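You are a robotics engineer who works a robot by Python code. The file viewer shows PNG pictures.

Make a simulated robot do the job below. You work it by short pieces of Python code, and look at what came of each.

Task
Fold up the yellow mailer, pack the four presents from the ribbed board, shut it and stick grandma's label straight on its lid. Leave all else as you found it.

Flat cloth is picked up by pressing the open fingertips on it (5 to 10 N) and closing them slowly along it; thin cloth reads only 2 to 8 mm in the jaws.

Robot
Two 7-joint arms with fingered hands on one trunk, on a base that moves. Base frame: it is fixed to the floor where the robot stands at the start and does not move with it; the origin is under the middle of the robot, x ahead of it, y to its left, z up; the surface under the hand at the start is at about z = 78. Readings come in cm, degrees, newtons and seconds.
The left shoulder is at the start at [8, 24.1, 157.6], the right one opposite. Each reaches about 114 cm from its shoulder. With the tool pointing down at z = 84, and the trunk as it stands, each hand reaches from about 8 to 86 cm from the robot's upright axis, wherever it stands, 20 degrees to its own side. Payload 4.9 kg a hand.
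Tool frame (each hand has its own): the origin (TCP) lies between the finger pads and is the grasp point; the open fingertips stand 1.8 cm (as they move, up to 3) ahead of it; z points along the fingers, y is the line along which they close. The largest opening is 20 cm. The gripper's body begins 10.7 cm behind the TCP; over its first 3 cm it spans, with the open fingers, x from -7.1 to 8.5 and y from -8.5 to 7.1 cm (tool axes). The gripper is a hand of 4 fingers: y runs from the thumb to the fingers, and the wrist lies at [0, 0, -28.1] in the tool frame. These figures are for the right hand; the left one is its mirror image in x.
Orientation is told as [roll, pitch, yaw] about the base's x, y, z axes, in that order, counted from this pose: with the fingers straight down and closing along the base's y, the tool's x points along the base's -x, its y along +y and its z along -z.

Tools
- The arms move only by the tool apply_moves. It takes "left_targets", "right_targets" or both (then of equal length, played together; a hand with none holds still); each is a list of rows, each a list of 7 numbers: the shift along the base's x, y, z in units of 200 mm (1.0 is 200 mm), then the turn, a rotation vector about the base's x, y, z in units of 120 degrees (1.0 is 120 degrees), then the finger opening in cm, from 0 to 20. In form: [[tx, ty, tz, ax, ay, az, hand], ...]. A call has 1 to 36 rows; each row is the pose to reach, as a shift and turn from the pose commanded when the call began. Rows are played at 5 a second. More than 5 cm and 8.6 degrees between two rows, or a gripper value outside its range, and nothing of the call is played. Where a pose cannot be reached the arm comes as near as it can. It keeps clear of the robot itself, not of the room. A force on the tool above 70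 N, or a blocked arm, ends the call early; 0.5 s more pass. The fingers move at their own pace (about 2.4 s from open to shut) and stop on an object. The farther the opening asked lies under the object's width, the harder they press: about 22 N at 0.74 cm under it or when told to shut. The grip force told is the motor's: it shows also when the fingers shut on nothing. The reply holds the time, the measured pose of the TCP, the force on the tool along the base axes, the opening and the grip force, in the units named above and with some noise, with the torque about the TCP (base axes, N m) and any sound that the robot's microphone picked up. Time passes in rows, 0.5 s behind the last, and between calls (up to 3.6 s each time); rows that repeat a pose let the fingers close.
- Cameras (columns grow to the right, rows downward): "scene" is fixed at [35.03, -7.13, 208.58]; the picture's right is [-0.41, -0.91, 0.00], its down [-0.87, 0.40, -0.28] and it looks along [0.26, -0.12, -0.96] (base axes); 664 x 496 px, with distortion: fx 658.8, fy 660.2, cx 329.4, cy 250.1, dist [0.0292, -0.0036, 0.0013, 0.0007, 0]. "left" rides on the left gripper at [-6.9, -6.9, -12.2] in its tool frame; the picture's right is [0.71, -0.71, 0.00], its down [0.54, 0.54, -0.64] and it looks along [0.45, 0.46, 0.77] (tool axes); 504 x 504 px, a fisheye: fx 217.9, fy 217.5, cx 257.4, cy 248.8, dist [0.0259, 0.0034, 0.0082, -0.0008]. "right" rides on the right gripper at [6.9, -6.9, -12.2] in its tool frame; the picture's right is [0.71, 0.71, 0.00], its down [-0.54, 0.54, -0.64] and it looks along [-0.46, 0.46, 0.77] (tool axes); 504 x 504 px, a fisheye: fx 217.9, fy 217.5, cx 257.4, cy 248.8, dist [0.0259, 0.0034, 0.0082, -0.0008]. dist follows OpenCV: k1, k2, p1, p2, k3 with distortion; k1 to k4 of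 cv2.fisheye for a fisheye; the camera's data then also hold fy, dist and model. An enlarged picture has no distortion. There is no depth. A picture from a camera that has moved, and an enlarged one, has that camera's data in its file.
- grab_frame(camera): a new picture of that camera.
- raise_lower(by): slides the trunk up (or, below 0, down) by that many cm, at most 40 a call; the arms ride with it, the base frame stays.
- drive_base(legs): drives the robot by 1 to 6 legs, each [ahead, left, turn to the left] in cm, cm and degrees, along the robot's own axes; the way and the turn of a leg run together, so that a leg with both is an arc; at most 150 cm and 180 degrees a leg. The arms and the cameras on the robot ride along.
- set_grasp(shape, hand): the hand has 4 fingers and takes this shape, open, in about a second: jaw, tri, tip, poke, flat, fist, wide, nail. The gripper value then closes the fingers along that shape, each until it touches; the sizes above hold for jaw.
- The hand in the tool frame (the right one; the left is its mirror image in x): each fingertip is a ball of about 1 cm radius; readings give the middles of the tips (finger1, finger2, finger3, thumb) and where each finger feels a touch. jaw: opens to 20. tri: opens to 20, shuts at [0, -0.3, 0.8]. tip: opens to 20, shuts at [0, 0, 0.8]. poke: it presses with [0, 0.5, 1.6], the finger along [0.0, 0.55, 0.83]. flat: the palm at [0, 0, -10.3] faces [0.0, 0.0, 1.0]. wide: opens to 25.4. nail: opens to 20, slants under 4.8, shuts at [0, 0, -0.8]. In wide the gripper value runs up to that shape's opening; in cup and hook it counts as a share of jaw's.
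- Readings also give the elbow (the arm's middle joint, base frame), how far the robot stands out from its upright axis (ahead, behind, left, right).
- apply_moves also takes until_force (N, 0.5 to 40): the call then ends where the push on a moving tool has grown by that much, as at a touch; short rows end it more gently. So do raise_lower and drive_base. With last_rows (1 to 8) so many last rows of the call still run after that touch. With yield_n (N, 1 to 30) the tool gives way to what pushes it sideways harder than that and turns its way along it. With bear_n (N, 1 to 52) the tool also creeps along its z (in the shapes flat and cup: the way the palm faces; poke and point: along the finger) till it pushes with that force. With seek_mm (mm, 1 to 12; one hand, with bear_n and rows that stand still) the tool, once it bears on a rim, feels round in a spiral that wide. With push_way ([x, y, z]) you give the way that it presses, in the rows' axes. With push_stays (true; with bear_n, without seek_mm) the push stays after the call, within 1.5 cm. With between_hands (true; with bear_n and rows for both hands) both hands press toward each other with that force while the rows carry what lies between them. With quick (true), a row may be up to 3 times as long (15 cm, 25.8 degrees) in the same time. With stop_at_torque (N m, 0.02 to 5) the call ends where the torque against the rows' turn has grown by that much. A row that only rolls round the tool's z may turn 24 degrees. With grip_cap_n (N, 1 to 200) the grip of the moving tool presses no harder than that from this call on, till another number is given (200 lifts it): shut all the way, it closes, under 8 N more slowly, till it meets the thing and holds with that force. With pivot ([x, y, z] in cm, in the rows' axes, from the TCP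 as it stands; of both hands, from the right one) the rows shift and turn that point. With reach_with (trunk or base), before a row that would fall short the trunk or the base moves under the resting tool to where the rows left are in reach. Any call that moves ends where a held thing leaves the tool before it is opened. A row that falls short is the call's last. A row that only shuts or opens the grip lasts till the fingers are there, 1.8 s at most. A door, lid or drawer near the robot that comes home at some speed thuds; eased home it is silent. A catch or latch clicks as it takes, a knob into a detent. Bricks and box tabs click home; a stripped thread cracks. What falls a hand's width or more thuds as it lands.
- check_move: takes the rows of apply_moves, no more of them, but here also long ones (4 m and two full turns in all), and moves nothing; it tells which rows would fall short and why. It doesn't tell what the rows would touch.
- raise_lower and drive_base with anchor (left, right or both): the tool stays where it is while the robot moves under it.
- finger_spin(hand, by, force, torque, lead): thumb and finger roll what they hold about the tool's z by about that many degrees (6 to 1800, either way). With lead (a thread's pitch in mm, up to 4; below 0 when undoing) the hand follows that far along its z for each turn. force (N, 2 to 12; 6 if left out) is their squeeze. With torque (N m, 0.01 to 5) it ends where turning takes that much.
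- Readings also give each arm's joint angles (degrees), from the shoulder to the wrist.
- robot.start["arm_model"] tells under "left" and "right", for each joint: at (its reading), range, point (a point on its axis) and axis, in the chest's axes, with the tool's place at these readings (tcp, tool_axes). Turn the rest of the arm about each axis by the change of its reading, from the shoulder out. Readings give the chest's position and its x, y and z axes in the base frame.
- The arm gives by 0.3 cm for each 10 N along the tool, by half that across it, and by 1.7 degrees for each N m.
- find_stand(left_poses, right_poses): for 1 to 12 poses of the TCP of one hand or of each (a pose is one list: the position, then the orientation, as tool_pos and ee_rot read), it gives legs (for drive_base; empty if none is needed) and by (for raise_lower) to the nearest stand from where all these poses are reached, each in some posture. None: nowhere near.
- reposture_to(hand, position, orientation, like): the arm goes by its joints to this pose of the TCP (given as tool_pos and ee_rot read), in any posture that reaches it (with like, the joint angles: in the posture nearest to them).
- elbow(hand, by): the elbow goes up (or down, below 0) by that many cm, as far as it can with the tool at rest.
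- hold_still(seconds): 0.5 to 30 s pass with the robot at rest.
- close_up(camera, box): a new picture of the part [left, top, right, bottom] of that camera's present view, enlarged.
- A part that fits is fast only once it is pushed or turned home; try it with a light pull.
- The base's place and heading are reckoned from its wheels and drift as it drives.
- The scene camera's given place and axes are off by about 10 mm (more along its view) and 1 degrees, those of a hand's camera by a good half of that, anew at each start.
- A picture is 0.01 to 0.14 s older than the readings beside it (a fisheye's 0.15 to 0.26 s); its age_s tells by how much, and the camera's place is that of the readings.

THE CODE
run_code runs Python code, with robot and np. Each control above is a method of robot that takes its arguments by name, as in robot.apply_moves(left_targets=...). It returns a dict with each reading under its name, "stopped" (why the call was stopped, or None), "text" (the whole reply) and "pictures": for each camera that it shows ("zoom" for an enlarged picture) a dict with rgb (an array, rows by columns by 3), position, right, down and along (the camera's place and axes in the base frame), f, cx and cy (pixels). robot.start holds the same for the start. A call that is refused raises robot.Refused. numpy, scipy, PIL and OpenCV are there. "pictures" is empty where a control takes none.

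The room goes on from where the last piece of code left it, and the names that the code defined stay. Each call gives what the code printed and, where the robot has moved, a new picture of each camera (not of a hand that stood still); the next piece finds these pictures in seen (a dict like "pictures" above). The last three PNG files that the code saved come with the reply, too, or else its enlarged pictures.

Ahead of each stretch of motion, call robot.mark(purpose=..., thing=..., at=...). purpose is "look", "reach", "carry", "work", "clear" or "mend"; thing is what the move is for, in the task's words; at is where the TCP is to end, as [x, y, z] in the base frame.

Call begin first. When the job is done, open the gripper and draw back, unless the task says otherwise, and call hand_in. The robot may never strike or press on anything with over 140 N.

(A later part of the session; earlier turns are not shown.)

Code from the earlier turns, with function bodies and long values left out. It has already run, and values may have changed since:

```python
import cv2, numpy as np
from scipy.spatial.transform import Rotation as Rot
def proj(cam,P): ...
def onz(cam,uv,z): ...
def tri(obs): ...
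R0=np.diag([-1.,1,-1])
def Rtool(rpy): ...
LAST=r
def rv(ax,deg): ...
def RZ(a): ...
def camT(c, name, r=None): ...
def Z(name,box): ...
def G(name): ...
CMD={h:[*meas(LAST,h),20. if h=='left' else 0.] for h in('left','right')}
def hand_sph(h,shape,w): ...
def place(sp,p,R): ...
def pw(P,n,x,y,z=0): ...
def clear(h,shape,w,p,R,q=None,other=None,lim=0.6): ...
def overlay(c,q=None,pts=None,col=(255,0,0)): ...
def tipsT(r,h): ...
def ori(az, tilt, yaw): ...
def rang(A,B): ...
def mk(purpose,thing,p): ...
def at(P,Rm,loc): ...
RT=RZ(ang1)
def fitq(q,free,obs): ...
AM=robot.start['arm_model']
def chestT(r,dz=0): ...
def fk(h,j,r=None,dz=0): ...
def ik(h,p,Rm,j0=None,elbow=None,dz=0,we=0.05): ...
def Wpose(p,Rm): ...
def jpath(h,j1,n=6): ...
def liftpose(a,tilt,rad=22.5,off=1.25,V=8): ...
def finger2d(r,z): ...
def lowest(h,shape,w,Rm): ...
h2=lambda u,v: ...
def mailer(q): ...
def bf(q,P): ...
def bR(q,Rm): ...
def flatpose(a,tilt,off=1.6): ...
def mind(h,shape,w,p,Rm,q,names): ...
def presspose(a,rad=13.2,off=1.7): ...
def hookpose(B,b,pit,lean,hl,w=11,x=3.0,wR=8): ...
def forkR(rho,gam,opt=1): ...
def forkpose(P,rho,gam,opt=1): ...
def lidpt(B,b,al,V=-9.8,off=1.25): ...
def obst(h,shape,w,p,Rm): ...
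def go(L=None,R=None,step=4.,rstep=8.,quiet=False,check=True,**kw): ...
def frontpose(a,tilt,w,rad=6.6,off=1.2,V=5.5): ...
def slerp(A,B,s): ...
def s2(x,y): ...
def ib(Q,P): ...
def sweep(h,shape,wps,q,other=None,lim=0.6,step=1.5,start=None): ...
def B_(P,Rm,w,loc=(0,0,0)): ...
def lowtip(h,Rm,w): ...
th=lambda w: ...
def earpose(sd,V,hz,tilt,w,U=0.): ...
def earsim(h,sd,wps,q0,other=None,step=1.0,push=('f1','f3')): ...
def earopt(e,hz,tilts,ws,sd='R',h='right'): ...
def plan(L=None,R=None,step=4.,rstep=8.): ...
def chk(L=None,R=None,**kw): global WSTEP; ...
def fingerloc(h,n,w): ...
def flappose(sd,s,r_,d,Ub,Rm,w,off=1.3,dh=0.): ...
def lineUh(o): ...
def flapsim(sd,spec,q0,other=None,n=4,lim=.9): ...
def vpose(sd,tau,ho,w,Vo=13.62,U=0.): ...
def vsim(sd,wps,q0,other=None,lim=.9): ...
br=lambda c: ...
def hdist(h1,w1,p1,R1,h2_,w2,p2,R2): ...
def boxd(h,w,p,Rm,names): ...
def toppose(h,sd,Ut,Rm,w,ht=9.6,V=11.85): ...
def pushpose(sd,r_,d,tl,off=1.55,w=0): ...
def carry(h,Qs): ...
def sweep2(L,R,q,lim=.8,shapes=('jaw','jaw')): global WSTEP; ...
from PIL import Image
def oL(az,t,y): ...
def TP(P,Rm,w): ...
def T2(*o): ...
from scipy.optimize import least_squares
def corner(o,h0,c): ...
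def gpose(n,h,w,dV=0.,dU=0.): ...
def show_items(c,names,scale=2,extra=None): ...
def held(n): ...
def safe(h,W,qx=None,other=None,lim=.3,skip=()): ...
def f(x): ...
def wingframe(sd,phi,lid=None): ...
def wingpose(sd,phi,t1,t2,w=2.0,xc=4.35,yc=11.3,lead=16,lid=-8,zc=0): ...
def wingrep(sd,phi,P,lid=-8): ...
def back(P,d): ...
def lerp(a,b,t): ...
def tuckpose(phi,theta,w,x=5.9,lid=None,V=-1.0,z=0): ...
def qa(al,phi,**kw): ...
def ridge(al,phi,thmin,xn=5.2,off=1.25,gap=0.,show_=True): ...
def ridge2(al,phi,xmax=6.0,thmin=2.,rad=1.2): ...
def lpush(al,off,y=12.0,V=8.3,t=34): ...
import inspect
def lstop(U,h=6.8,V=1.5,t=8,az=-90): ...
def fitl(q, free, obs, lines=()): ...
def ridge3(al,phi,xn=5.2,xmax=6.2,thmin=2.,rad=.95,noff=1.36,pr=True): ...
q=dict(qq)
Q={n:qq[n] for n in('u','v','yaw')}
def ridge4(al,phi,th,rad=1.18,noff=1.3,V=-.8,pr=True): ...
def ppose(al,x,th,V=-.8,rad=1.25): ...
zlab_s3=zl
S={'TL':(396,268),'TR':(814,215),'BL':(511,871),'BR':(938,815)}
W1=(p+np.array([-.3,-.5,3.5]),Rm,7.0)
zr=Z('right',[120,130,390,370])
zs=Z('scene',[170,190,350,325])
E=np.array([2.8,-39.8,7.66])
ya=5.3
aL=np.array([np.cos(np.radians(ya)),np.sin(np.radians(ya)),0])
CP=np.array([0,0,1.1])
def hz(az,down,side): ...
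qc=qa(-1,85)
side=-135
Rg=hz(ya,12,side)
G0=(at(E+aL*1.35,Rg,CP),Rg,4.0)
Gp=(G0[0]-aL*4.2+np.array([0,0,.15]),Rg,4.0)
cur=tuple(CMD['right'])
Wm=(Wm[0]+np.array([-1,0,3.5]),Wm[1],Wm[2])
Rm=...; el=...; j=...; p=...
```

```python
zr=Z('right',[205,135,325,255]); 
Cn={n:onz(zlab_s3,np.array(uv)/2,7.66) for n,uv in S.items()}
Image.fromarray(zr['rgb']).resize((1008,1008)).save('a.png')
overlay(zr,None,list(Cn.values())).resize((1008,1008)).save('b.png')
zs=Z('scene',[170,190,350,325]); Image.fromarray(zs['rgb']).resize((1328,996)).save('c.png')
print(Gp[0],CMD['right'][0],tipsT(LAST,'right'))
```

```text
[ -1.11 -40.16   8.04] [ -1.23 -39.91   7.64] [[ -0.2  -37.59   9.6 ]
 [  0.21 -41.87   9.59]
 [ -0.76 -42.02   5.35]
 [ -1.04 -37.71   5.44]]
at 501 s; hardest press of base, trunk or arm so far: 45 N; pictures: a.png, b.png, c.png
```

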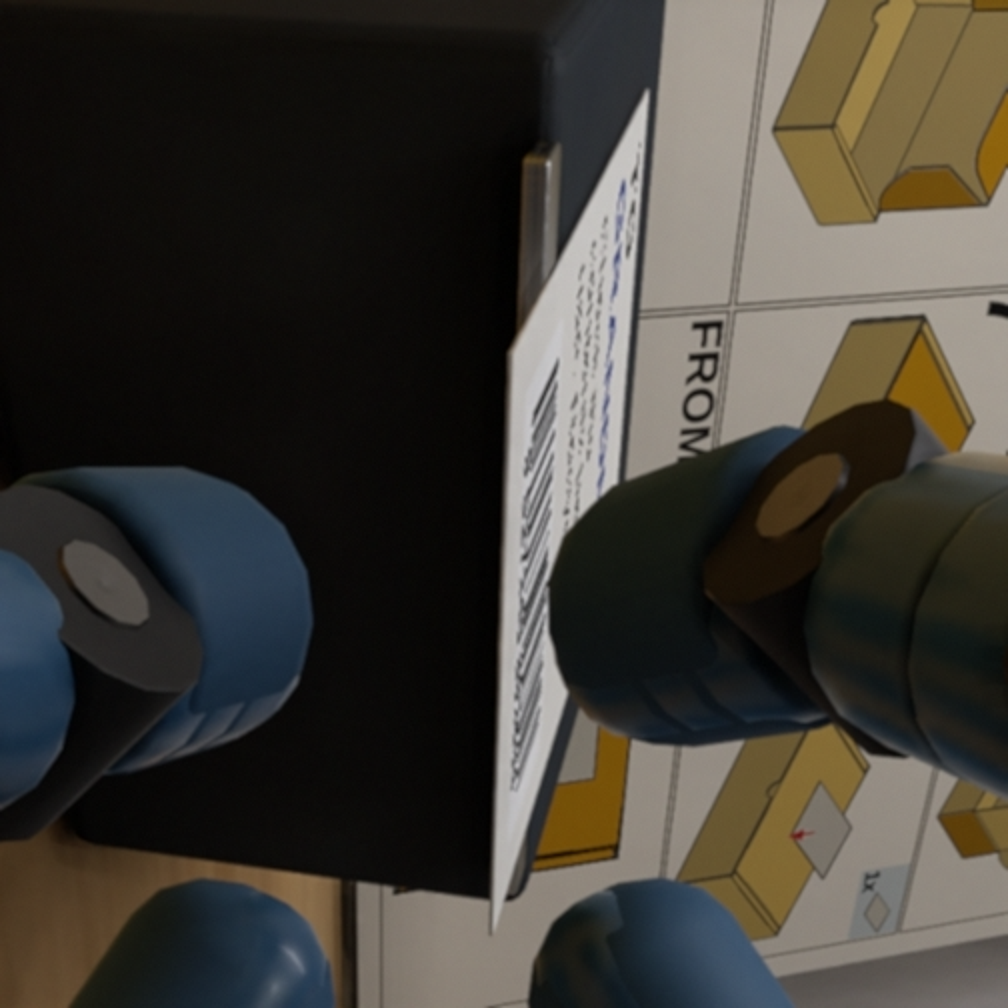

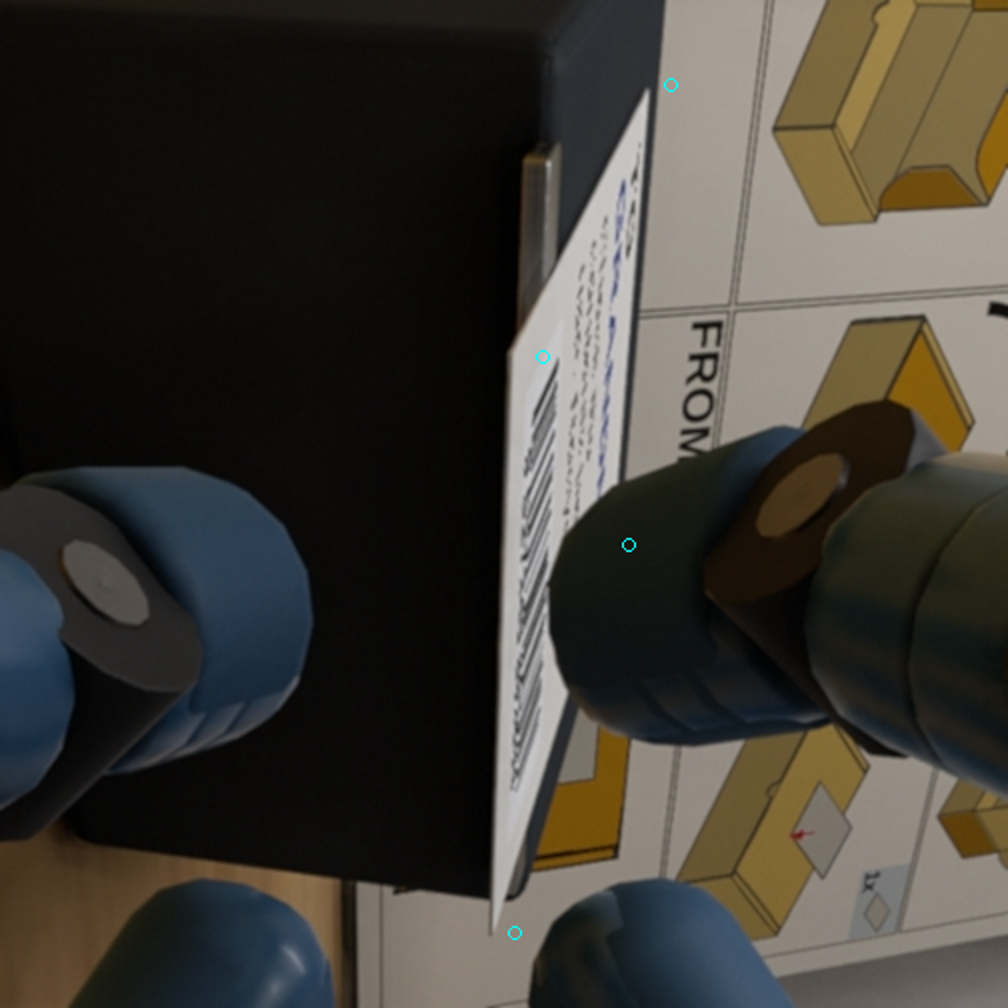

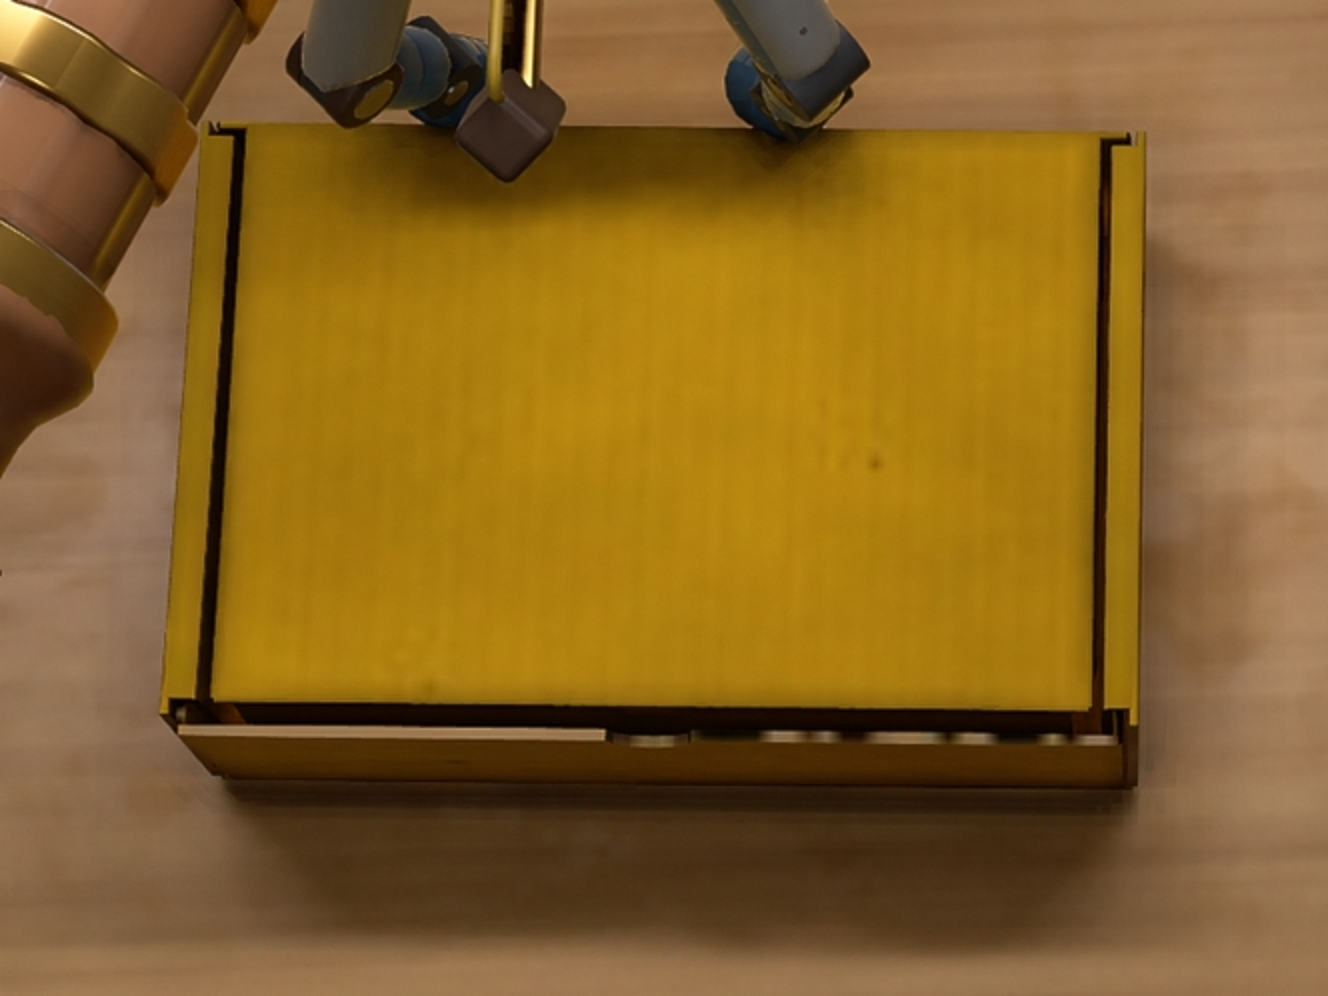

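```python
R3={'BL':(511,351),'BR':(495,933),'TL':(648,90)}
for n in R3:
    print(n,*[np.round(x,2) for x in tri([(zlab_s3,np.array(S[n])/2),(zr,np.array(R3[n])/2)])])
print('bar',tri([(zlab_s3,np.array([417,748])/2),(zr,np.array([545,152])/2)]))
rr_=robot.grab_frame(camera='right'); print([k_ for k_ in rr_ if k_!='pictures']); print(rr_['text'][:600])
print(zr['position'], CMD['right'][0]+CMD['right'][1]@np.array([6.9,-6.9,-12.2]), G('right')['position'], camT(seen['right'],'right')['position'])
obs=[(zs,('lid',15.6,11.4),np.array([212,702])/2),(zs,('lid',15.6,-11.4),np.array([1092,711])/2),(zs,('B',7.87,12.2),np.array([216,125])/2),(zs,('B',7.87,-12.2),np.array([1130,135])/2),
(zs,('F',7.87,-12.2),np.array([178,729])/2),(zs,('F',7.87,12.2),np.array([1119,740])/2),(zs,('F',0,-12.2),np.array([222,777])/2),(zs,('F',0,12.2),np.array([1123,786])/2),
(zs,('sL',7.97,-8.15),np.array([203,122])/2),(zs,('sL',7.97,8.15),np.array([163,713])/2),(zs,('sR',7.97,-8.15),np.array([1143,132])/2),(zs,('sR',7.97,8.15),np.array([1135,724])/2)]
P=mailer(q); print([ib(Q,pw(P,n,7.97,8.15)).round(1) for n in('sL','sR')])
```

```text
BL [  2.61 -36.07   7.31] [0.03 0.03]
BR [  3.27 -43.68   7.39] [0.02 0.02]
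TL [ 14.   -35.07   7.3 ] [0.02 0.02]
bar (array([  4.98, -34.63,   7.17]), array([0.05, 0.05]))
['stopped', 'text', 'taken']
taken
[-14.25 -31.42  10.18] [-14.   -31.27  10.15] [-14.25 -31.42  10.18] [-14.25 -31.42  10.18]
[array([-8.2, 12.5,  8.1]), array([  8.1, -12.5,   8.1])]
at 501 s; hardest press of base, trunk or arm so far: 45 N; pictures: none, as the robot has not moved
```

```python
obs[8]=(zs,('sL',7.97,8.15),np.array([163,713])/2); obs[9]=(zs,('sL',7.97,-8.15),np.array([203,122])/2)
obs[10]=(zs,('sR',7.97,8.15),np.array([1143,132])/2); obs[11]=(zs,('sR',7.97,-8.15),np.array([1135,724])/2)
q=fitl(qa(-1,85),['u','v','yaw','B','F','lid','sL','sR'],obs); Q={n:q[n] for n in('u','v','yaw')}
E=np.array([2.94,-39.87,7.34]); ya=5.15; aL=np.array([np.cos(np.radians(ya)),np.sin(np.radians(ya)),0])
Rg=hz(ya,12,side); G0=(at(E+aL*1.3,Rg,CP),Rg,3.0)
mk('reach',"grandma's label",G0[0])
r=go(R=[G0],step=1.5,until_force=4)
zr=Z('right',[205,155,325,275]); Image.fromarray(zr['rgb']).resize((1008,1008)).save('a.png'); print(G0[0])
```

```text
{'u': 2.26, 'v': -2.91, 'yaw': -3.14, 'B': 90.13, 'F': 86.49, 'lid': 93.39, 'sL': 89.42, 'sR': 88.76} alpha -3.5 res [ 1.3 -0.8 -1.6 -0.5  0.4  0.7 -1.5  0.8 -1.7  0.1 -0.2 -0.2  4.5  0.1
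 -1.1  0.5 -0.5  0.3  0.6 -0.6 -0.1 -0.4  0.1  0.2]
t 503.3 stopped: None trunk 156.51
left jaw p [15.9  -2.16  8.07] z [-0.   -0.05 -1.  ] y [ 0.67 -0.74  0.03] F [-0.74 -0.29  0.1 ] w 8.99 g 0.1 
    j [-11.9, 30.7, -17.7, 58.1, 11.3, -86.3, -21.5] elbow [-21.44  17.04  42.09]
right jaw p [  3.22 -39.92   7.53] z [ 0.97  0.09 -0.21] y [ 0.21 -0.69  0.69] F [0.56 0.22 0.  ] w 3.03 g 0.0 
    j [16.5, -15.3, 14.4, 80.7, 106.4, -37.5, -69.2] elbow [-54.67 -23.01  34.52]
  > right joints allow a turn about the tool's z of: [270.0, -100.0]
  > hardest press of base, trunk or arm so far: 45 N
[  3.16 -39.85   7.57]
at 503 s; hardest press of base, trunk or arm so far: 45 N; pictures: scene, right, a.png
```

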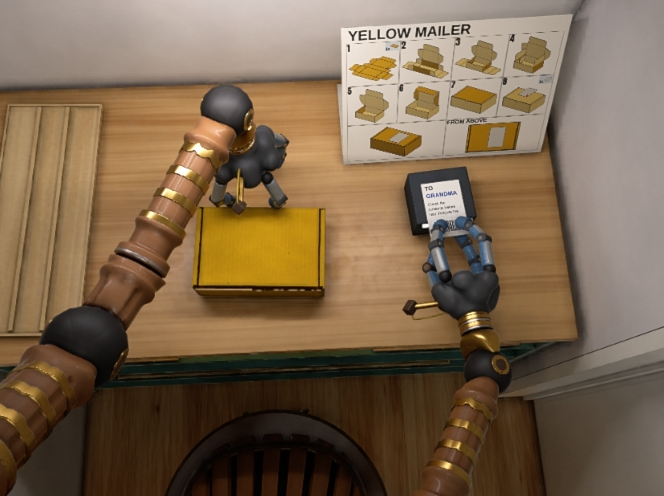

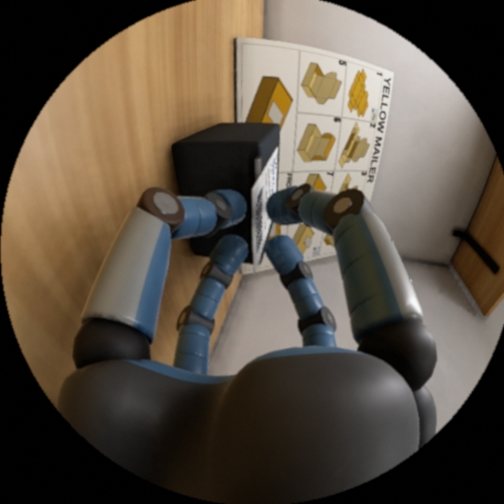

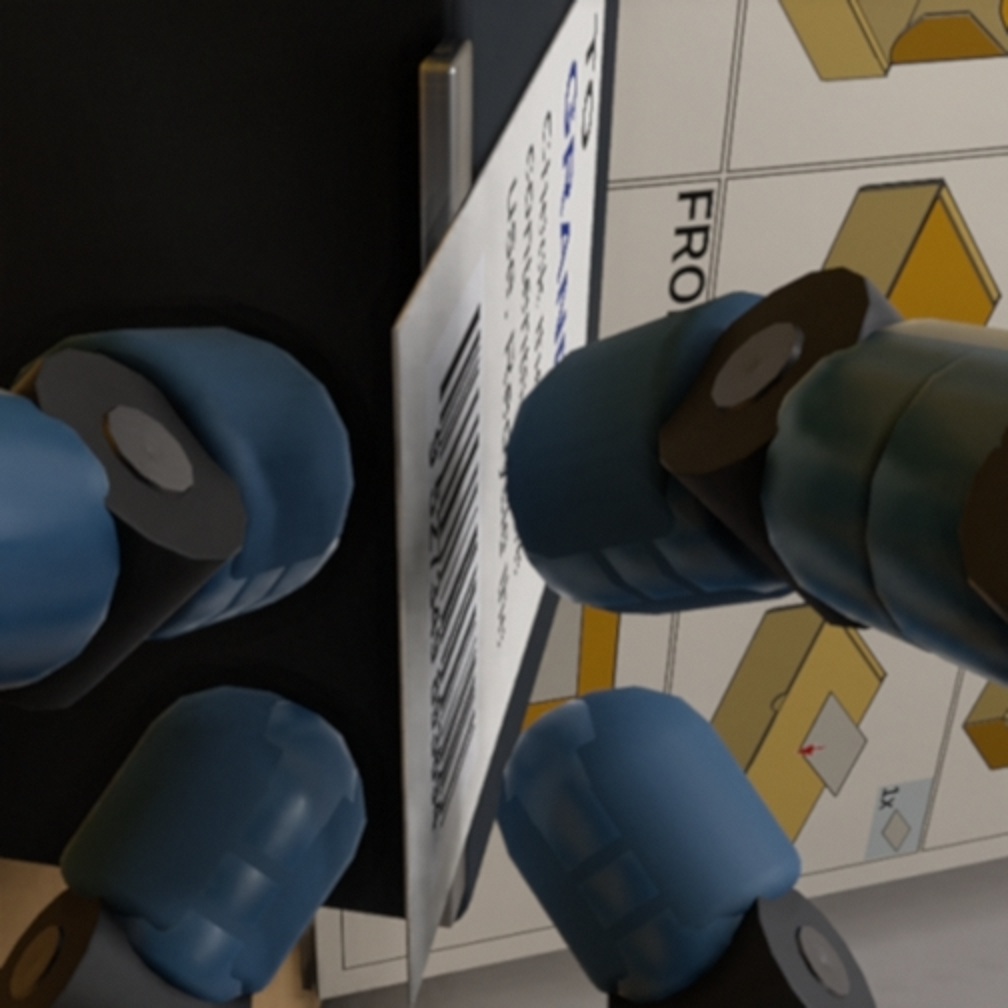

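```python
p,Rm,w=CMD['right']
WSTEP=100
r=go(R=[(p,Rm,0.),(p,Rm,0.),(p,Rm,0.)])
WSTEP=1
zr=Z('right',[205,135,325,255]); Image.fromarray(zr['rgb']).resize((1008,1008)).save('a.png')
z2=Z('scene',[395,160,495,250]); Image.fromarray(z2['rgb']).resize((1328,996)).save('b.png'); print(tipsT(LAST,'right'))
```

```text
t 505.4 stopped: None trunk 156.51
left jaw p [15.89 -2.15  8.06] z [-0.   -0.05 -1.  ] y [ 0.67 -0.74  0.03] F [ 0.69 -0.37  0.2 ] w 8.99 g 0.1 
    j [-11.9, 30.7, -17.7, 58.1, 11.3, -86.3, -21.5] elbow [-21.44  17.04  42.09]
right jaw p [  3.26 -39.94   7.84] z [ 0.97  0.09 -0.2 ] y [ 0.21 -0.69  0.69] F [ 1.41 -0.3   1.1 ] w 0.5 g 16.1 
    j [16.7, -15.3, 14.3, 80.5, 106.9, -37.7, -69.6] elbow [-54.75 -23.36  34.11]
  > left_mean force: [-0.1, 0.24, -0.06]
  > right_mean force: [0.28, -0.05, 0.54]
  > right_touch: [-, -, [-0.45, 0.09, 0.78], [0.09, -0.61, 0.58]]
  > right joints allow a turn about the tool's z of: [270.0, -100.0]
  > hardest press of base, trunk or arm so far: 45 N
[[  3.98 -39.13   8.44]
 [  4.22 -40.54   8.35]
 [  3.9  -40.59   7.03]
 [  3.68 -39.13   6.9 ]]
at 505 s; hardest press of base, trunk or arm so far: 45 N; pictures: scene, right, a.png, b.png
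```

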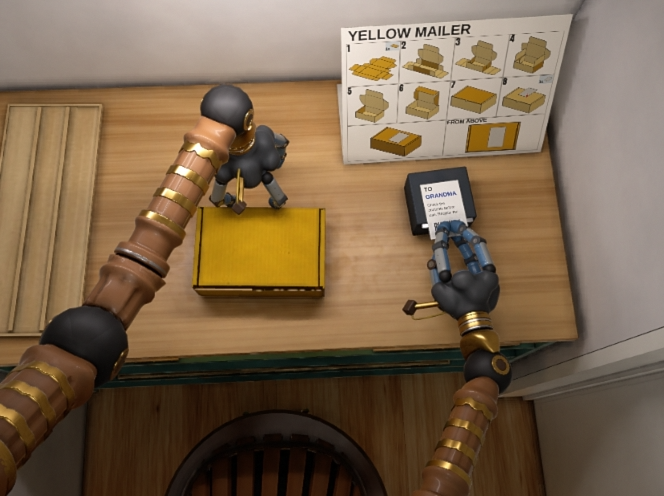

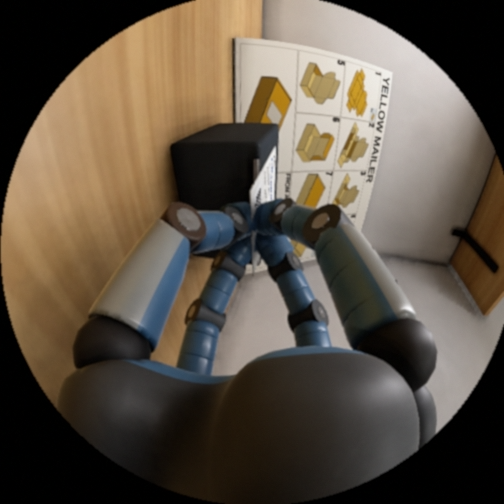

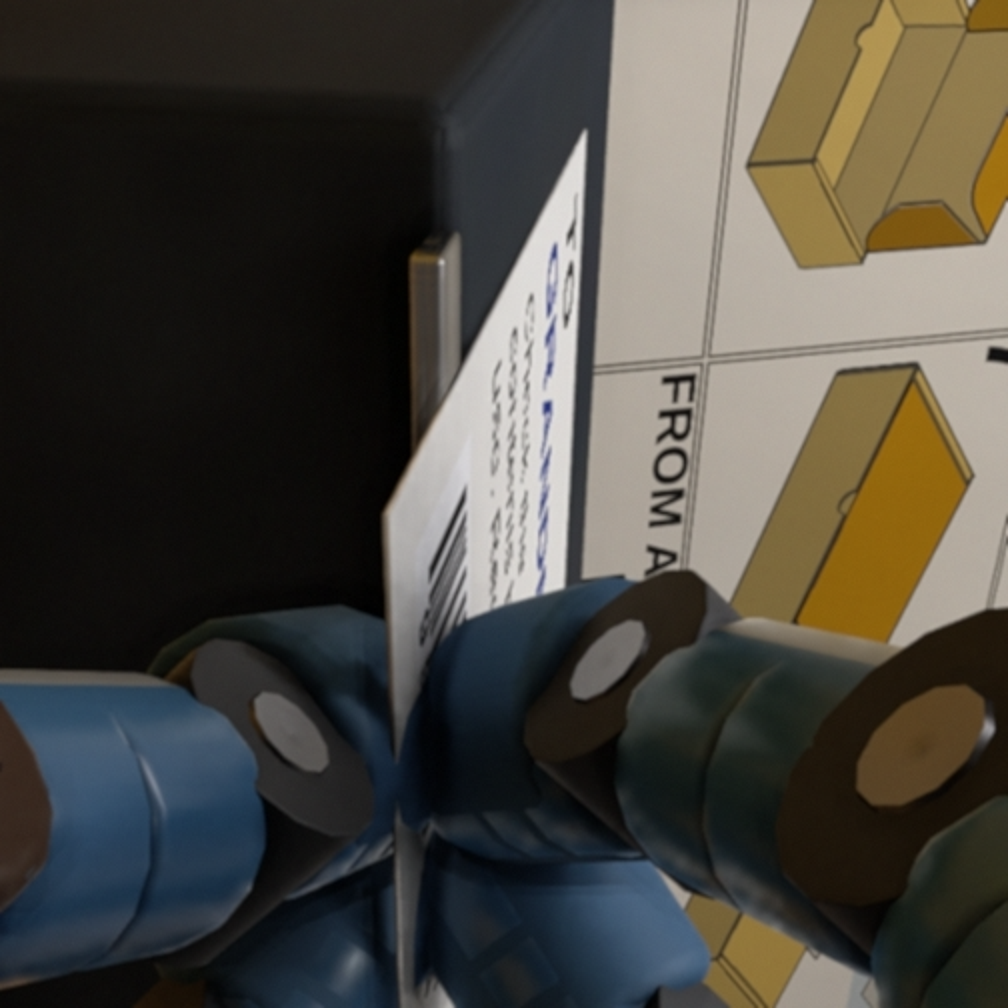

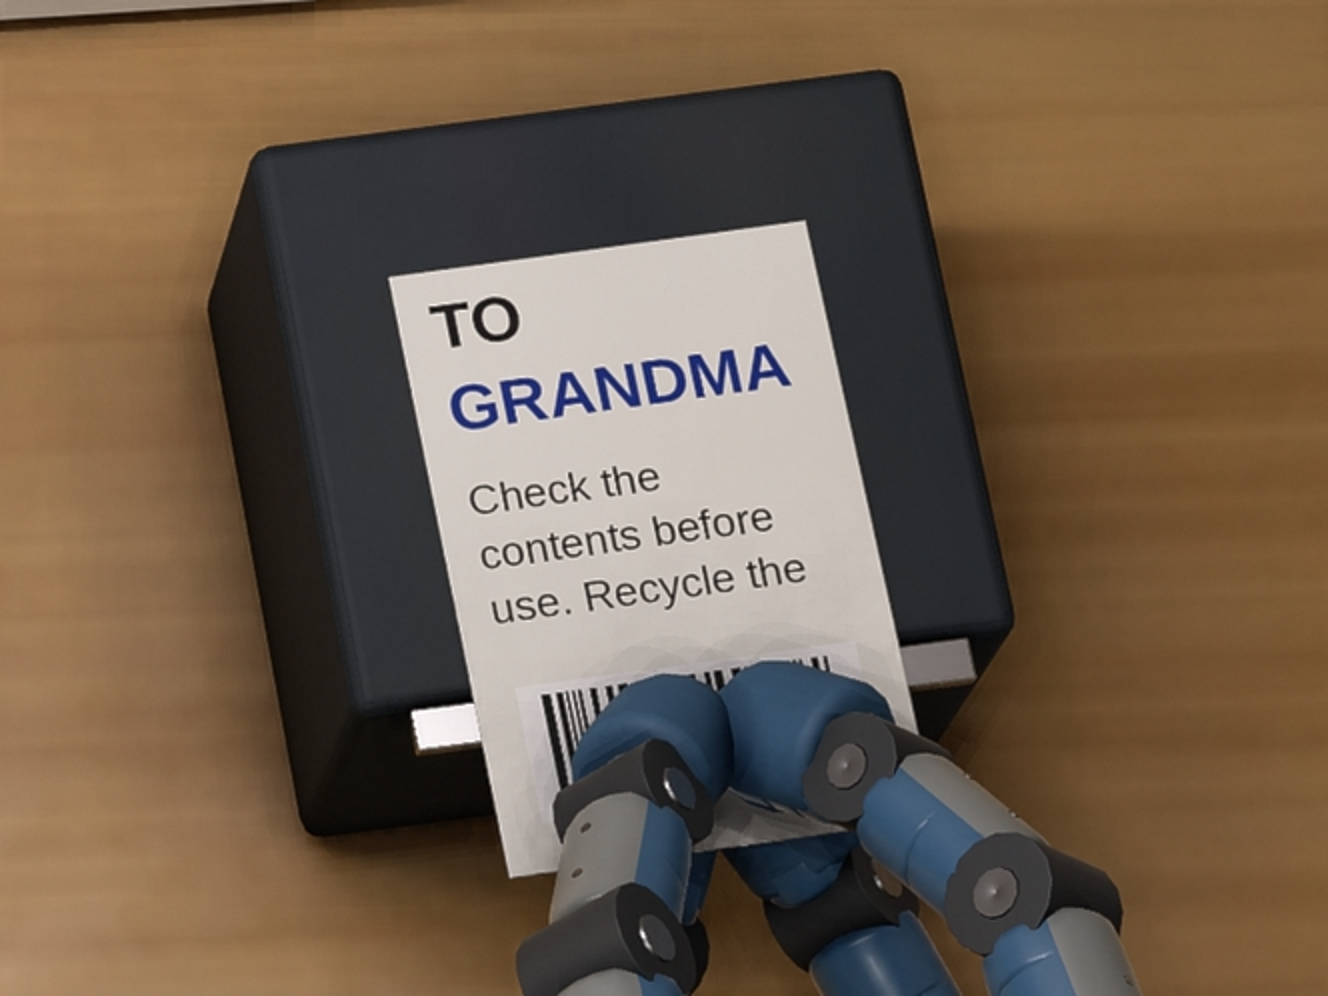

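```python
p,Rm,w=CMD['right']
W1=(p+np.array([-.6,0,2.]),Rm,0.); W2=(p+np.array([-2.,1.,5.]),Rm,0.)
mk('carry',"grandma's label",W2[0])
r=go(R=[W1,W2],step=1.2,until_force=6)
zr=Z('right',[205,135,325,255]); Image.fromarray(zr['rgb']).resize((1008,1008)).save('a.png')
z2=Z('scene',[395,160,495,250]); Image.fromarray(z2['rgb']).resize((1328,996)).save('b.png'); print(tipsT(LAST,'right'))
```

```text
t 508.0 stopped: None trunk 156.51
left jaw p [15.89 -2.15  8.07] z [-0.   -0.05 -1.  ] y [ 0.67 -0.74  0.03] F [0.  0.  0.5] w 8.99 g 0.1 
    j [-11.9, 30.8, -17.7, 58.0, 11.3, -86.3, -21.5] elbow [-21.22  17.13  41.73]
right jaw p [  1.34 -39.08  12.68] z [ 0.97  0.09 -0.21] y [ 0.21 -0.69  0.69] F [-0.58  0.09  0.  ] w 0.56 g 15.6 
    j [15.0, -21.1, 14.4, 92.3, 101.0, -34.8, -59.9] elbow [-59.02 -22.08  35.75]
  > right_touch: [[0.43, -0.13, 0.71], [0.04, 0.48, 0.61], [-0.47, 0.21, 0.64], [0.14, -0.5, 0.67]]
  > right joints allow a turn about the tool's z of: [270.0, -30.0]
  > hardest press of base, trunk or arm so far: 45 N
[[  2.14 -38.27  13.18]
 [  2.3  -39.68  13.18]
 [  1.89 -39.77  11.84]
 [  1.78 -38.33  11.77]]
at 508 s; hardest press of base, trunk or arm so far: 45 N; pictures: scene, right, a.png, b.png
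```

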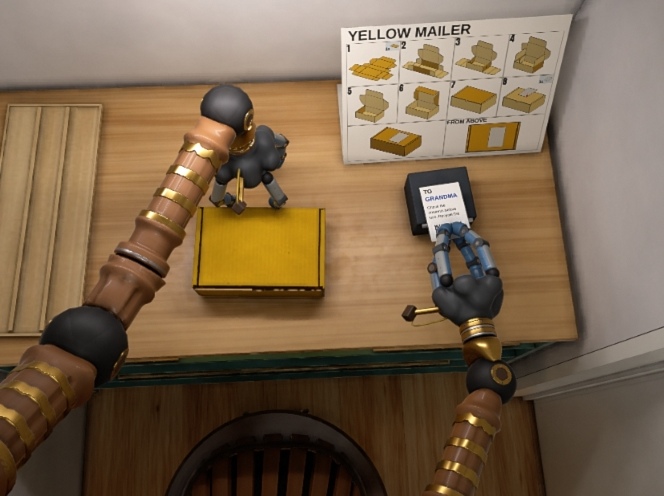

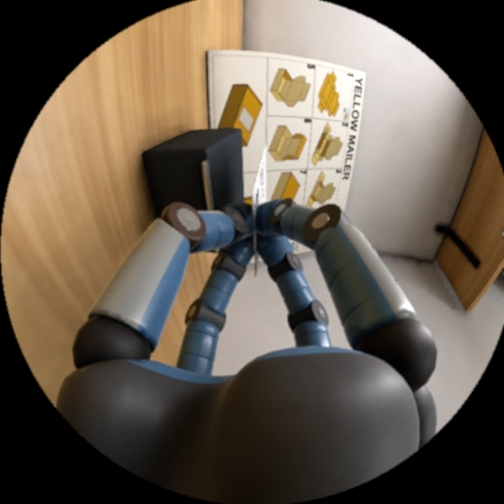

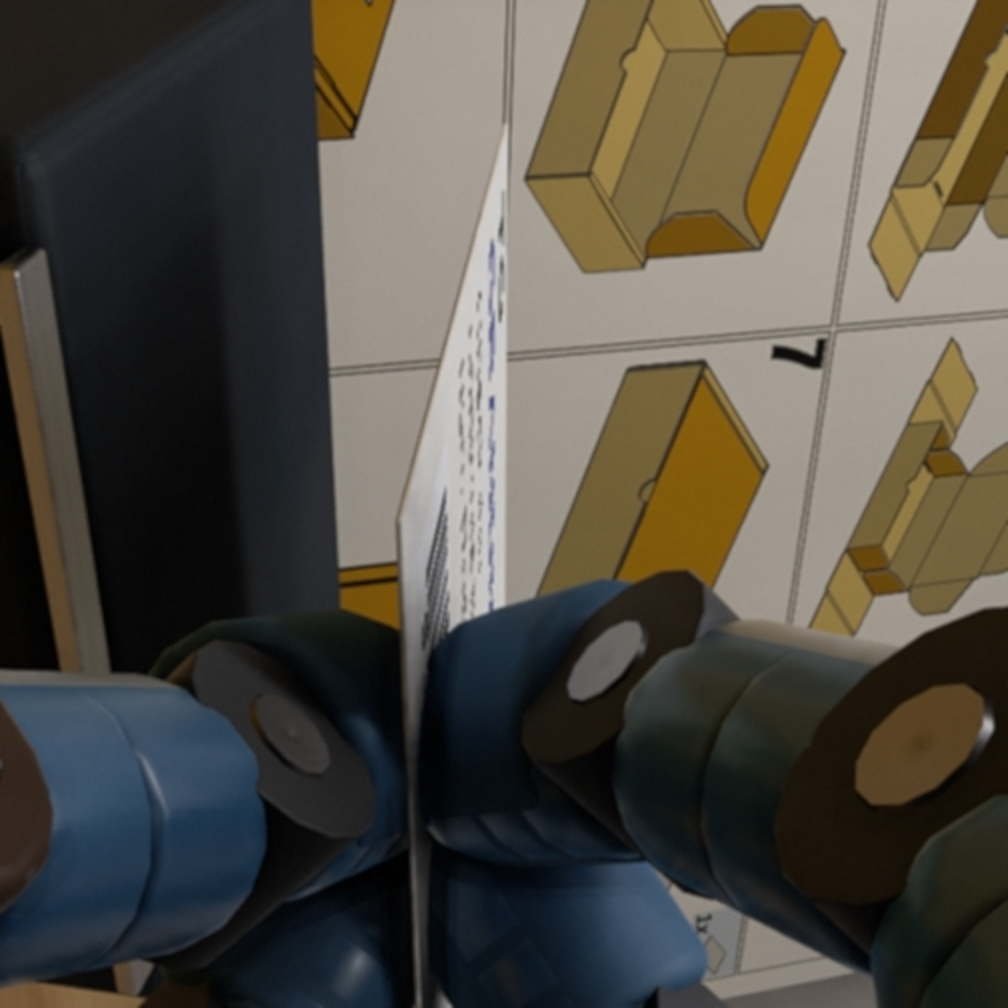

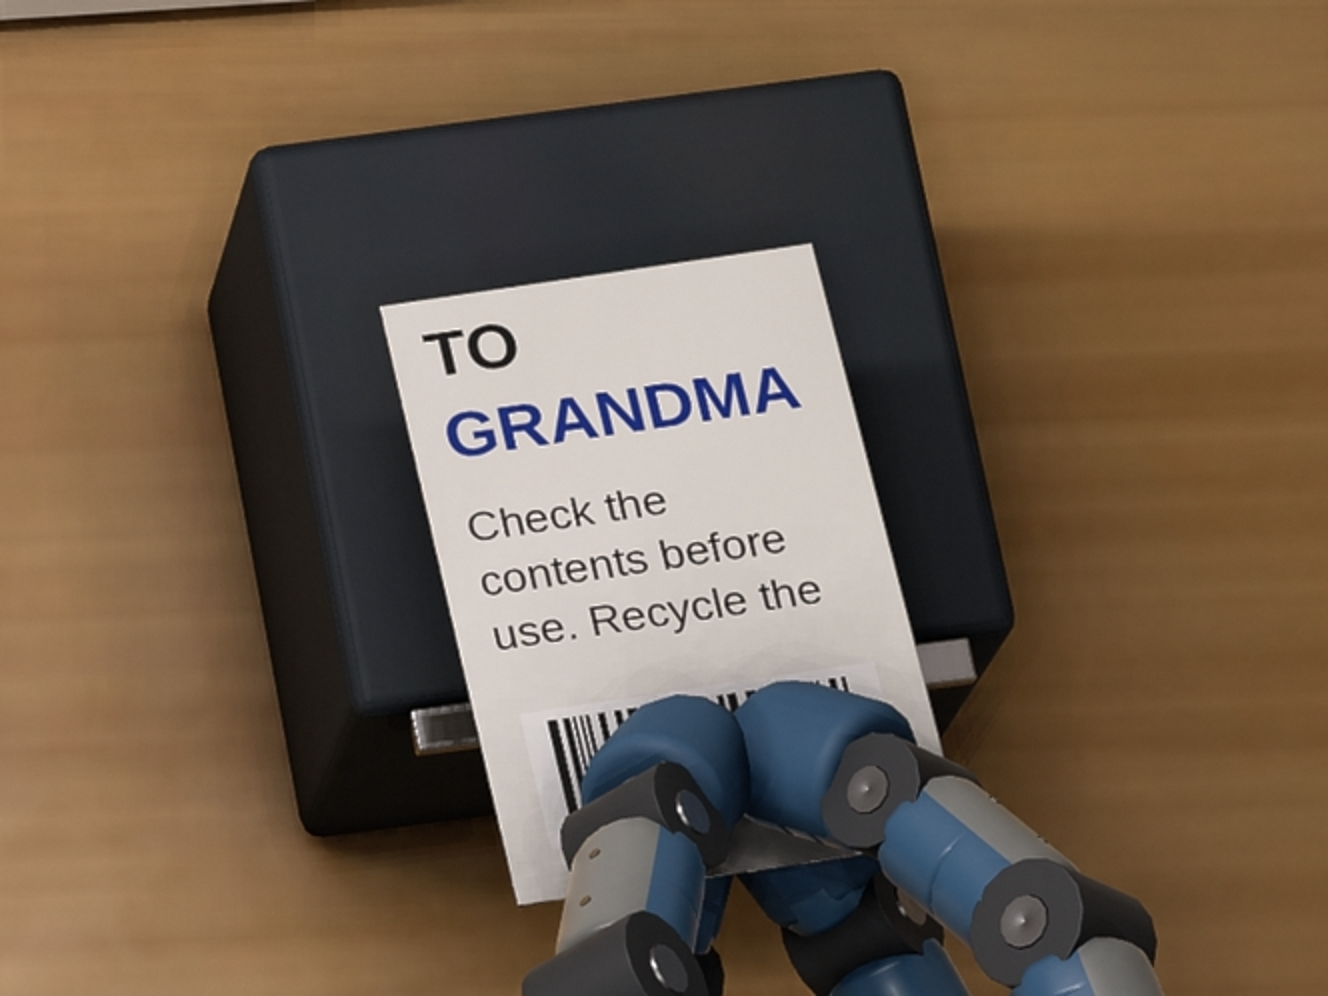

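```python
LW,LL=7.62,11.43
LB={'TL':(LL/2,LW/2,0),'TR':(LL/2,-LW/2,0),'BL':(-LL/2,LW/2,0),'BR':(-LL/2,-LW/2,0)}
def fitlab(obs,x0):
    def T(x): return x[:3],Rot.from_euler('ZYX',x[3:],degrees=True).as_matrix()
    def f(x):
        c,Rm=T(x); return np.concatenate([proj(cam,c+Rm@np.array(LB[n]))-uv for cam,n,uv in obs]+[1e-3*(x-x0)])
    s=least_squares(f,np.array(x0,float)); print('centre',s.x[:3].round(2),'yaw,pitch(down),roll',s.x[3:].round(2),'res',s.fun[:-6].round(1)); return T(s.x)
o=[(z2,'TL',np.array([380,306])/2),(z2,'TR',np.array([812,244])/2),(z2,'BL',np.array([517,904])/2),(zr,'TL',np.array([506,122])/2),(zr,'BL',np.array([399,520])/2)]
cL,RL=fitlab(o,np.array([7,-38.5,12,6,5,0.]))
p,Rm,_=CMD['right']; cH=Rm.T@(cL-p); RH=Rm.T@RL; print(cH,(p+Rm@CP-cL)@RL)
# card: where the label goes
Hc=cv2.getPerspectiveTransform(np.float32([[435,541],[893,514],[843,759],[402,787]]),np.float32([[8.1,12.5],[8.1,-12.5],[-8.1,-12.5],[-8.1,12.5]]))
print(cv2.perspectiveTransform(np.float32([[[625,566],[764,557],[733,732],[597,741]]]),Hc))
```

```text
centre [  6.47 -38.44  11.89] yaw,pitch(down),roll [ 5.95  6.3  -0.48] res [ 0.8 -0.1  0.6  0.2  0.5  0.  -0.1 -1.1 -0.  -0.2]
[0.32 0.09 5.22] [-4.13 -0.12  0.12]
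[[[ 5.77  1.85]
  [ 5.81 -5.78]
  [-5.75 -5.86]
  [-5.78  1.81]]]
at 508 s; hardest press of base, trunk or arm so far: 45 N; pictures: none, as the robot has not moved
```

```python
def labpose(pitch,gap,Uf=5.87,V=-2.0,dyaw=0.,w=0.):
    RLt=RZ(Q['yaw']+dyaw)@rv([0,1,0],pitch); far=bf(Q,(Uf,V,7.94+gap)); c=far-RLt[:,0]*LL/2
    Rm=RLt@RH.T; return (c-Rm@cH,Rm,w)
Hv=labpose(15.5,1.3); Dn=labpose(15.5,0)
print(Hv[0],Hv[1][:,2], 'down clear:',clear('right','jaw',0,Dn[0],Dn[1],q,None,1.),clear('right','jaw',1.4,Dn[0],Dn[1],q,None,1.))
wP=5.0; locNP=(fingerloc('left','f1',wP)+fingerloc('left','th',wP))/2
def lpress(U,h,V=-2.,t=0,az=0): return B_((U,V,h),ori(az,t,-135),wP,locNP)
Lh=lpress(7.9,12.0); Lc=tuple(CMD['left']); L1=lerp(Lc,Lh,.6); L1=(np.array([Lc[0][0]-.6,L1[0][1],11.3]),L1[1],L1[2])
cur=tuple(CMD['right']); Rm1=lerp(cur,Hv,.7); Rm1=(np.array([Rm1[0][0],Rm1[0][1],13.6]),Rm1[1],0.)
sweep2([L1,Lh],[Rm1,Hv],q,lim=1.0); chk(L=[L1,Lh],R=[Rm1,Hv]); 
Lp=lpress(4.4,9.55); print(hdist('left',wP,Lp[0],Lp[1],'right',1.4,Dn[0],Dn[1]))
```

```text
[-2.46 -4.76 12.38] [ 0.93 -0.06 -0.36] down clear: ['F/f31 0.4', 'F/th1 0.5'] ['F/f31 -0.0', 'F/th1 0.1']
0 ['L:B/th2 0.4', 'L:lid/th2 0.4']
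1 []
right hand would fall short: row 4, 5, 6 (row 4: the arm would meet the robot's body; short by 5.9 cm and 2.0 degrees; another posture of the arm reaches the last pose; with reach_with the robot looks for a place from which the rows are in reach)
left fingertips at the last pose, as now bent (base frame): [[76.3, -18.2, 90.1], [83.4, -21.4, 90.0], [86.6, -14.5, 90.1], [79.6, -11.2, 90.0]]
right fingertips at the last pose, as now bent (base frame): [[68.9, -10.0, 90.9], [68.3, -11.3, 90.9], [67.8, -11.0, 89.5], [68.5, -9.8, 89.6]]
(np.float64(4.682718908800448), 'f11', 'f2tip')
at 508 s; hardest press of base, trunk or arm so far: 45 N; pictures: scene
```

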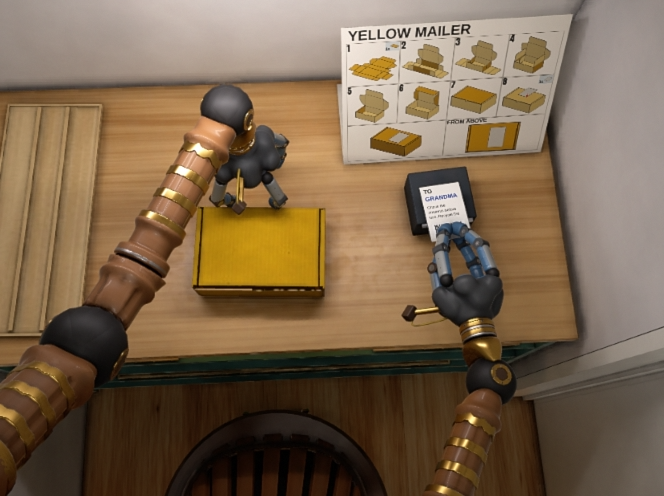

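```python
j=np.array(LAST['right_joint angles'],float); p,Rm,_=CMD['right']
a,Bm,pts=fk('right',j); print(a,p,np.round(pts,1))
sh=pts[1]; wr=p+Rm@np.array([0,0,-28.1]); ax=(wr-sh)/np.linalg.norm(wr-sh); el0=pts[3]
for sg in(-1,1):
    jj=j.copy()
    for ang in range(15,91,15):
        tgt=sh+rv(ax,sg*ang)@(el0-sh); jj,e,el=ik('right',p,Rm,j0=jj,elbow=tgt,we=.05); print(sg*ang,jj.round(0),round(e,2),el.round(1))
print('placement')
for tgt in[(-55,-22,36),(-52,-30,36),(-46,-37,37),(-38,-42,40)]:
    jj,e,el=ik('right',Dn[0],Dn[1],j0=j,elbow=np.array(tgt,float),we=.05); print(jj.round(0),round(e,2),el.round(1))
print(AM['right']['range'])
```

```text
[  0.95 -39.01  13.  ] [  1.34 -39.08  12.68] [[-46.9 -24.4  89.6]
 [-46.9 -24.4  78.6]
 [-51.6 -23.1  66. ]
 [-59.1 -22.2  35.4]
 [-49.5 -28.2  27.4]
 [-26.4 -41.6  18.7]
 [-19.6 -40.9  17.3]]
-15 [-11. -24.  27.  92. 117. -24. -67.] 0.0 [-61.3 -29.   36.3]
-30 [-30. -30.  34.  92. 148. -16. -89.] 0.0 [-62.2 -36.   38. ]
-45 [ -36.  -31.   35.   92.  163.  -14. -101.] 0.03 [-62.1 -38.3  38.6]
-60 [ -36.  -32.   35.   92.  163.  -14. -101.] 0.06 [-62.1 -38.3  38.7]
-75 [ -36.  -32.   35.   92.  163.  -14. -101.] 0.09 [-62.1 -38.4  38.7]
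-90 [ -36.  -32.   35.   92.  163.  -14. -101.] 0.12 [-62.1 -38.4  38.7]
15 [ 45. -19.  -3.  92.  90. -46. -58.] 0.0 [-54.6 -16.5  35. ]
30 [ 74. -22. -19.  92.  80. -57. -59.] 0.0 [-49.1 -11.7  35.5]
45 [ 97. -26. -30.  92.  72. -67. -62.] 0.0 [-42.7  -8.4  36.8]
60 [106. -28. -33.  92.  68. -72. -64.] 0.01 [-39.7  -7.4  37.6]
75 [106. -28. -33.  92.  68. -72. -64.] 0.02 [-39.7  -7.4  37.6]
90 [106. -28. -33.  92.  68. -72. -64.] 0.02 [-39.7  -7.4  37.6]
placement
[-10. -22. -23.  96.  97.  36. -48.] 0.02 [-60.4 -25.3  35.8]
[-48. -19.  -1.  96. 106.  50. -44.] 0.01 [-54.4 -32.5  35. ]
[-86. -22.  21.  96. 115.  64. -38.] 0.0 [-46.3 -37.6  35.7]
[-106.  -26.   31.   96.  121.   73.  -33.] 0.01 [-40.3 -39.7  36.9]
[[-107.0, 107.0], [-66.0, 124.0], [-147.0, 147.0], [2.0, 147.0], [-164.0, 164.0], [-115.0, 115.0], [-172.0, 172.0]]
at 508 s; hardest press of base, trunk or arm so far: 45 N; pictures: none, as the robot has not moved
```

```python
def rpy_of(Rm):
    Rb=RT@Rm
    s=least_squares(lambda x:(Rtool(x)-Rb).ravel(),Rot.from_matrix(Rb@R0.T).as_euler('xyz',degrees=True)); assert s.cost<1e-8; return [float(v) for v in s.x]
print(rpy_of(CMD['right'][1]),LAST['right_ee_rot'])
Hv2=labpose(15.5,3.0)
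for tgt in[(-56,-31,36),(-52,-34.5,36)]:
    j1,e,el=ik('right',Hv2[0],Hv2[1],j0=np.array([-48,-19,-1,96,106,50,-44.]),elbow=np.array(tgt,float),we=.05); print(j1.round(0),e,el.round(1))
    for s in np.linspace(0,1,9):
        a,Bm,pts=fk('right',j*(1-s)+j1*s); c=a+Bm@cH; cs_=np.array([c+Bm@RH@np.array(v) for v in LB.values()])
        print(round(s,2),a.round(1),Bm[:,2].round(2),'label min h %.1f maxU %.1f'%(cs_[:,2].min(),cs_[:,0].max()),'el',pts[3].round(0),clear('right','jaw',0,a,Bm,q,('left','jaw',9,CMD['left'][0],CMD['left'][1]),2.))
```

```text
[73.40000000000002, 44.000000000000014, -117.99999999999999] [73.4, 44.0, -118.0]
[-39. -21.  -7. 101. 107.  48. -50.] 0.0018505263369293966 [-56.6 -31.6  35.3]
0.0 [  1. -39.  13.] [ 0.98  0.09 -0.2 ] label min h 11.6 maxU 12.1 el [-59. -22.  35.] []
0.12 [  3.8 -35.1  13.1] [ 0.97  0.07 -0.22] label min h 11.5 maxU 14.9 el [-59. -23.  35.] []
0.25 [  5.8 -30.8  13.2] [ 0.97  0.05 -0.24] label min h 11.4 maxU 16.9 el [-59. -25.  35.] []
0.38 [  6.9 -26.2  13.4] [ 0.97  0.04 -0.25] label min h 11.4 maxU 17.8 el [-59. -26.  35.] []
0.5 [  6.9 -21.4  13.5] [ 0.96  0.02 -0.27] label min h 11.4 maxU 17.8 el [-59. -27.  35.] []
0.62 [  6.  -16.8  13.7] [ 0.96 -0.   -0.29] label min h 11.3 maxU 16.7 el [-58. -28.  35.] []
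0.75 [  4.1 -12.3  13.8] [ 0.95 -0.02 -0.31] label min h 11.2 maxU 14.8 el [-58. -29.  35.] ['hand f1tip/f11 3.9']
0.88 [ 1.2 -8.3 13.9] [ 0.94 -0.04 -0.34] label min h 11.0 maxU 11.9 el [-57. -31.  35.] []
1.0 [-2.5 -4.8 14.1] [ 0.93 -0.06 -0.36] label min h 10.9 maxU 8.2 el [-57. -32.  35.] []
[-60. -21.   7. 101. 111.  56. -47.] 0.0017212274352143176 [-52.4 -35.1  35.3]
0.0 [  1. -39.  13.] [ 0.98  0.09 -0.2 ] label min h 11.6 maxU 12.1 el [-59. -22.  35.] []
0.12 [  4.  -35.3  13.1] [ 0.97  0.07 -0.22] label min h 11.5 maxU 15.1 el [-59. -24.  35.] []
0.25 [  6.1 -31.   13.3] [ 0.97  0.05 -0.24] label min h 11.5 maxU 17.2 el [-59. -26.  35.] []
0.38 [  7.3 -26.4  13.4] [ 0.97  0.04 -0.26] label min h 11.4 maxU 18.2 el [-59. -28.  35.] []
0.5 [  7.4 -21.5  13.6] [ 0.96  0.02 -0.28] label min h 11.4 maxU 18.2 el [-58. -30.  35.] []
0.62 [  6.4 -16.8  13.7] [ 0.96 -0.   -0.3 ] label min h 11.2 maxU 17.1 el [-57. -31.  35.] []
0.75 [  4.4 -12.3  13.8] [ 0.95 -0.02 -0.32] label min h 11.1 maxU 15.1 el [-56. -33.  35.] ['hand f1tip/f11 3.6']
0.88 [ 1.4 -8.2 13.9] [ 0.94 -0.04 -0.34] label min h 11.0 maxU 12.1 el [-54. -34.  35.] []
1.0 [-2.5 -4.8 14.1] [ 0.93 -0.06 -0.36] label min h 10.9 maxU 8.2 el [-52. -35.  35.] []
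at 508 s; hardest press of base, trunk or arm so far: 45 N; pictures: none, as the robot has not moved
```

```python
cur=tuple(CMD['right']); Mid=lerp(cur,Hv,.62); Mid=(np.array([Mid[0][0],Mid[0][1],14.2]),Mid[1],0.)
j1,e,el=ik('right',Mid[0],Mid[1],j0=np.array([-48,-19,-1,96,106,30,-44.]),elbow=np.array([-54,-39,36.]),we=.05); print(Mid[0],j1.round(0),e,el.round(1))
Lsp=place(hand_sph('left','jaw',9)[0],CMD['left'][0],CMD['left'][1])
for s in np.linspace(0,1,7):
    a,Bm,pts=fk('right',j*(1-s)+j1*s); c=a+Bm@cH; cs_=np.array([c+Bm@RH@np.array(v) for v in LB.values()])
    print(round(s,2),a.round(1),Bm[:,2].round(2),Bm[:,1].round(2),'label min h %.1f maxU %.1f'%(cs_[:,2].min(),cs_[:,0].max()),'el',pts[3].round(0),'to L %.1f'%(np.linalg.norm(cs_[:,None]-Lsp[0][None],axis=2)-Lsp[1]).min(),clear('right','jaw',0,a,Bm,q,None,2.))
```

```text
[ -1.02 -17.8   14.2 ] [-55. -32.  15. 104. 106.  38. -39.] 0.01488857818648994 [-57.6 -41.7  38.5]
0.0 [  1. -39.  13.] [ 0.98  0.09 -0.2 ] [ 0.21 -0.69  0.69] label min h 11.6 maxU 12.1 el [-59. -22.  35.] to L 25.3 []
0.17 [  2.4 -34.8  12.3] [ 0.97  0.08 -0.25] [ 0.23 -0.7   0.67] label min h 10.4 maxU 13.5 el [-61. -25.  36.] to L 21.6 []
0.33 [  3.  -30.8  12. ] [ 0.96  0.07 -0.28] [ 0.24 -0.71  0.66] label min h 9.7 maxU 14.0 el [-62. -28.  36.] to L 18.0 []
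0.5 [  2.8 -27.   12. ] [ 0.95  0.05 -0.3 ] [ 0.25 -0.71  0.66] label min h 9.4 maxU 13.7 el [-62. -31.  37.] to L 14.6 []
0.67 [  2.  -23.5  12.3] [ 0.95  0.03 -0.31] [ 0.24 -0.71  0.66] label min h 9.7 maxU 12.8 el [-61. -35.  37.] to L 11.3 []
0.83 [  0.7 -20.4  13.1] [ 0.95  0.01 -0.31] [ 0.23 -0.71  0.66] label min h 10.4 maxU 11.4 el [-60. -38.  38.] to L 8.2 []
1.0 [ -1.  -17.8  14.2] [ 0.95 -0.   -0.3 ] [ 0.21 -0.72  0.67] label min h 11.7 maxU 9.7 el [-58. -42.  39.] to L 5.4 []
at 508 s; hardest press of base, trunk or arm so far: 45 N; pictures: none, as the robot has not moved
```

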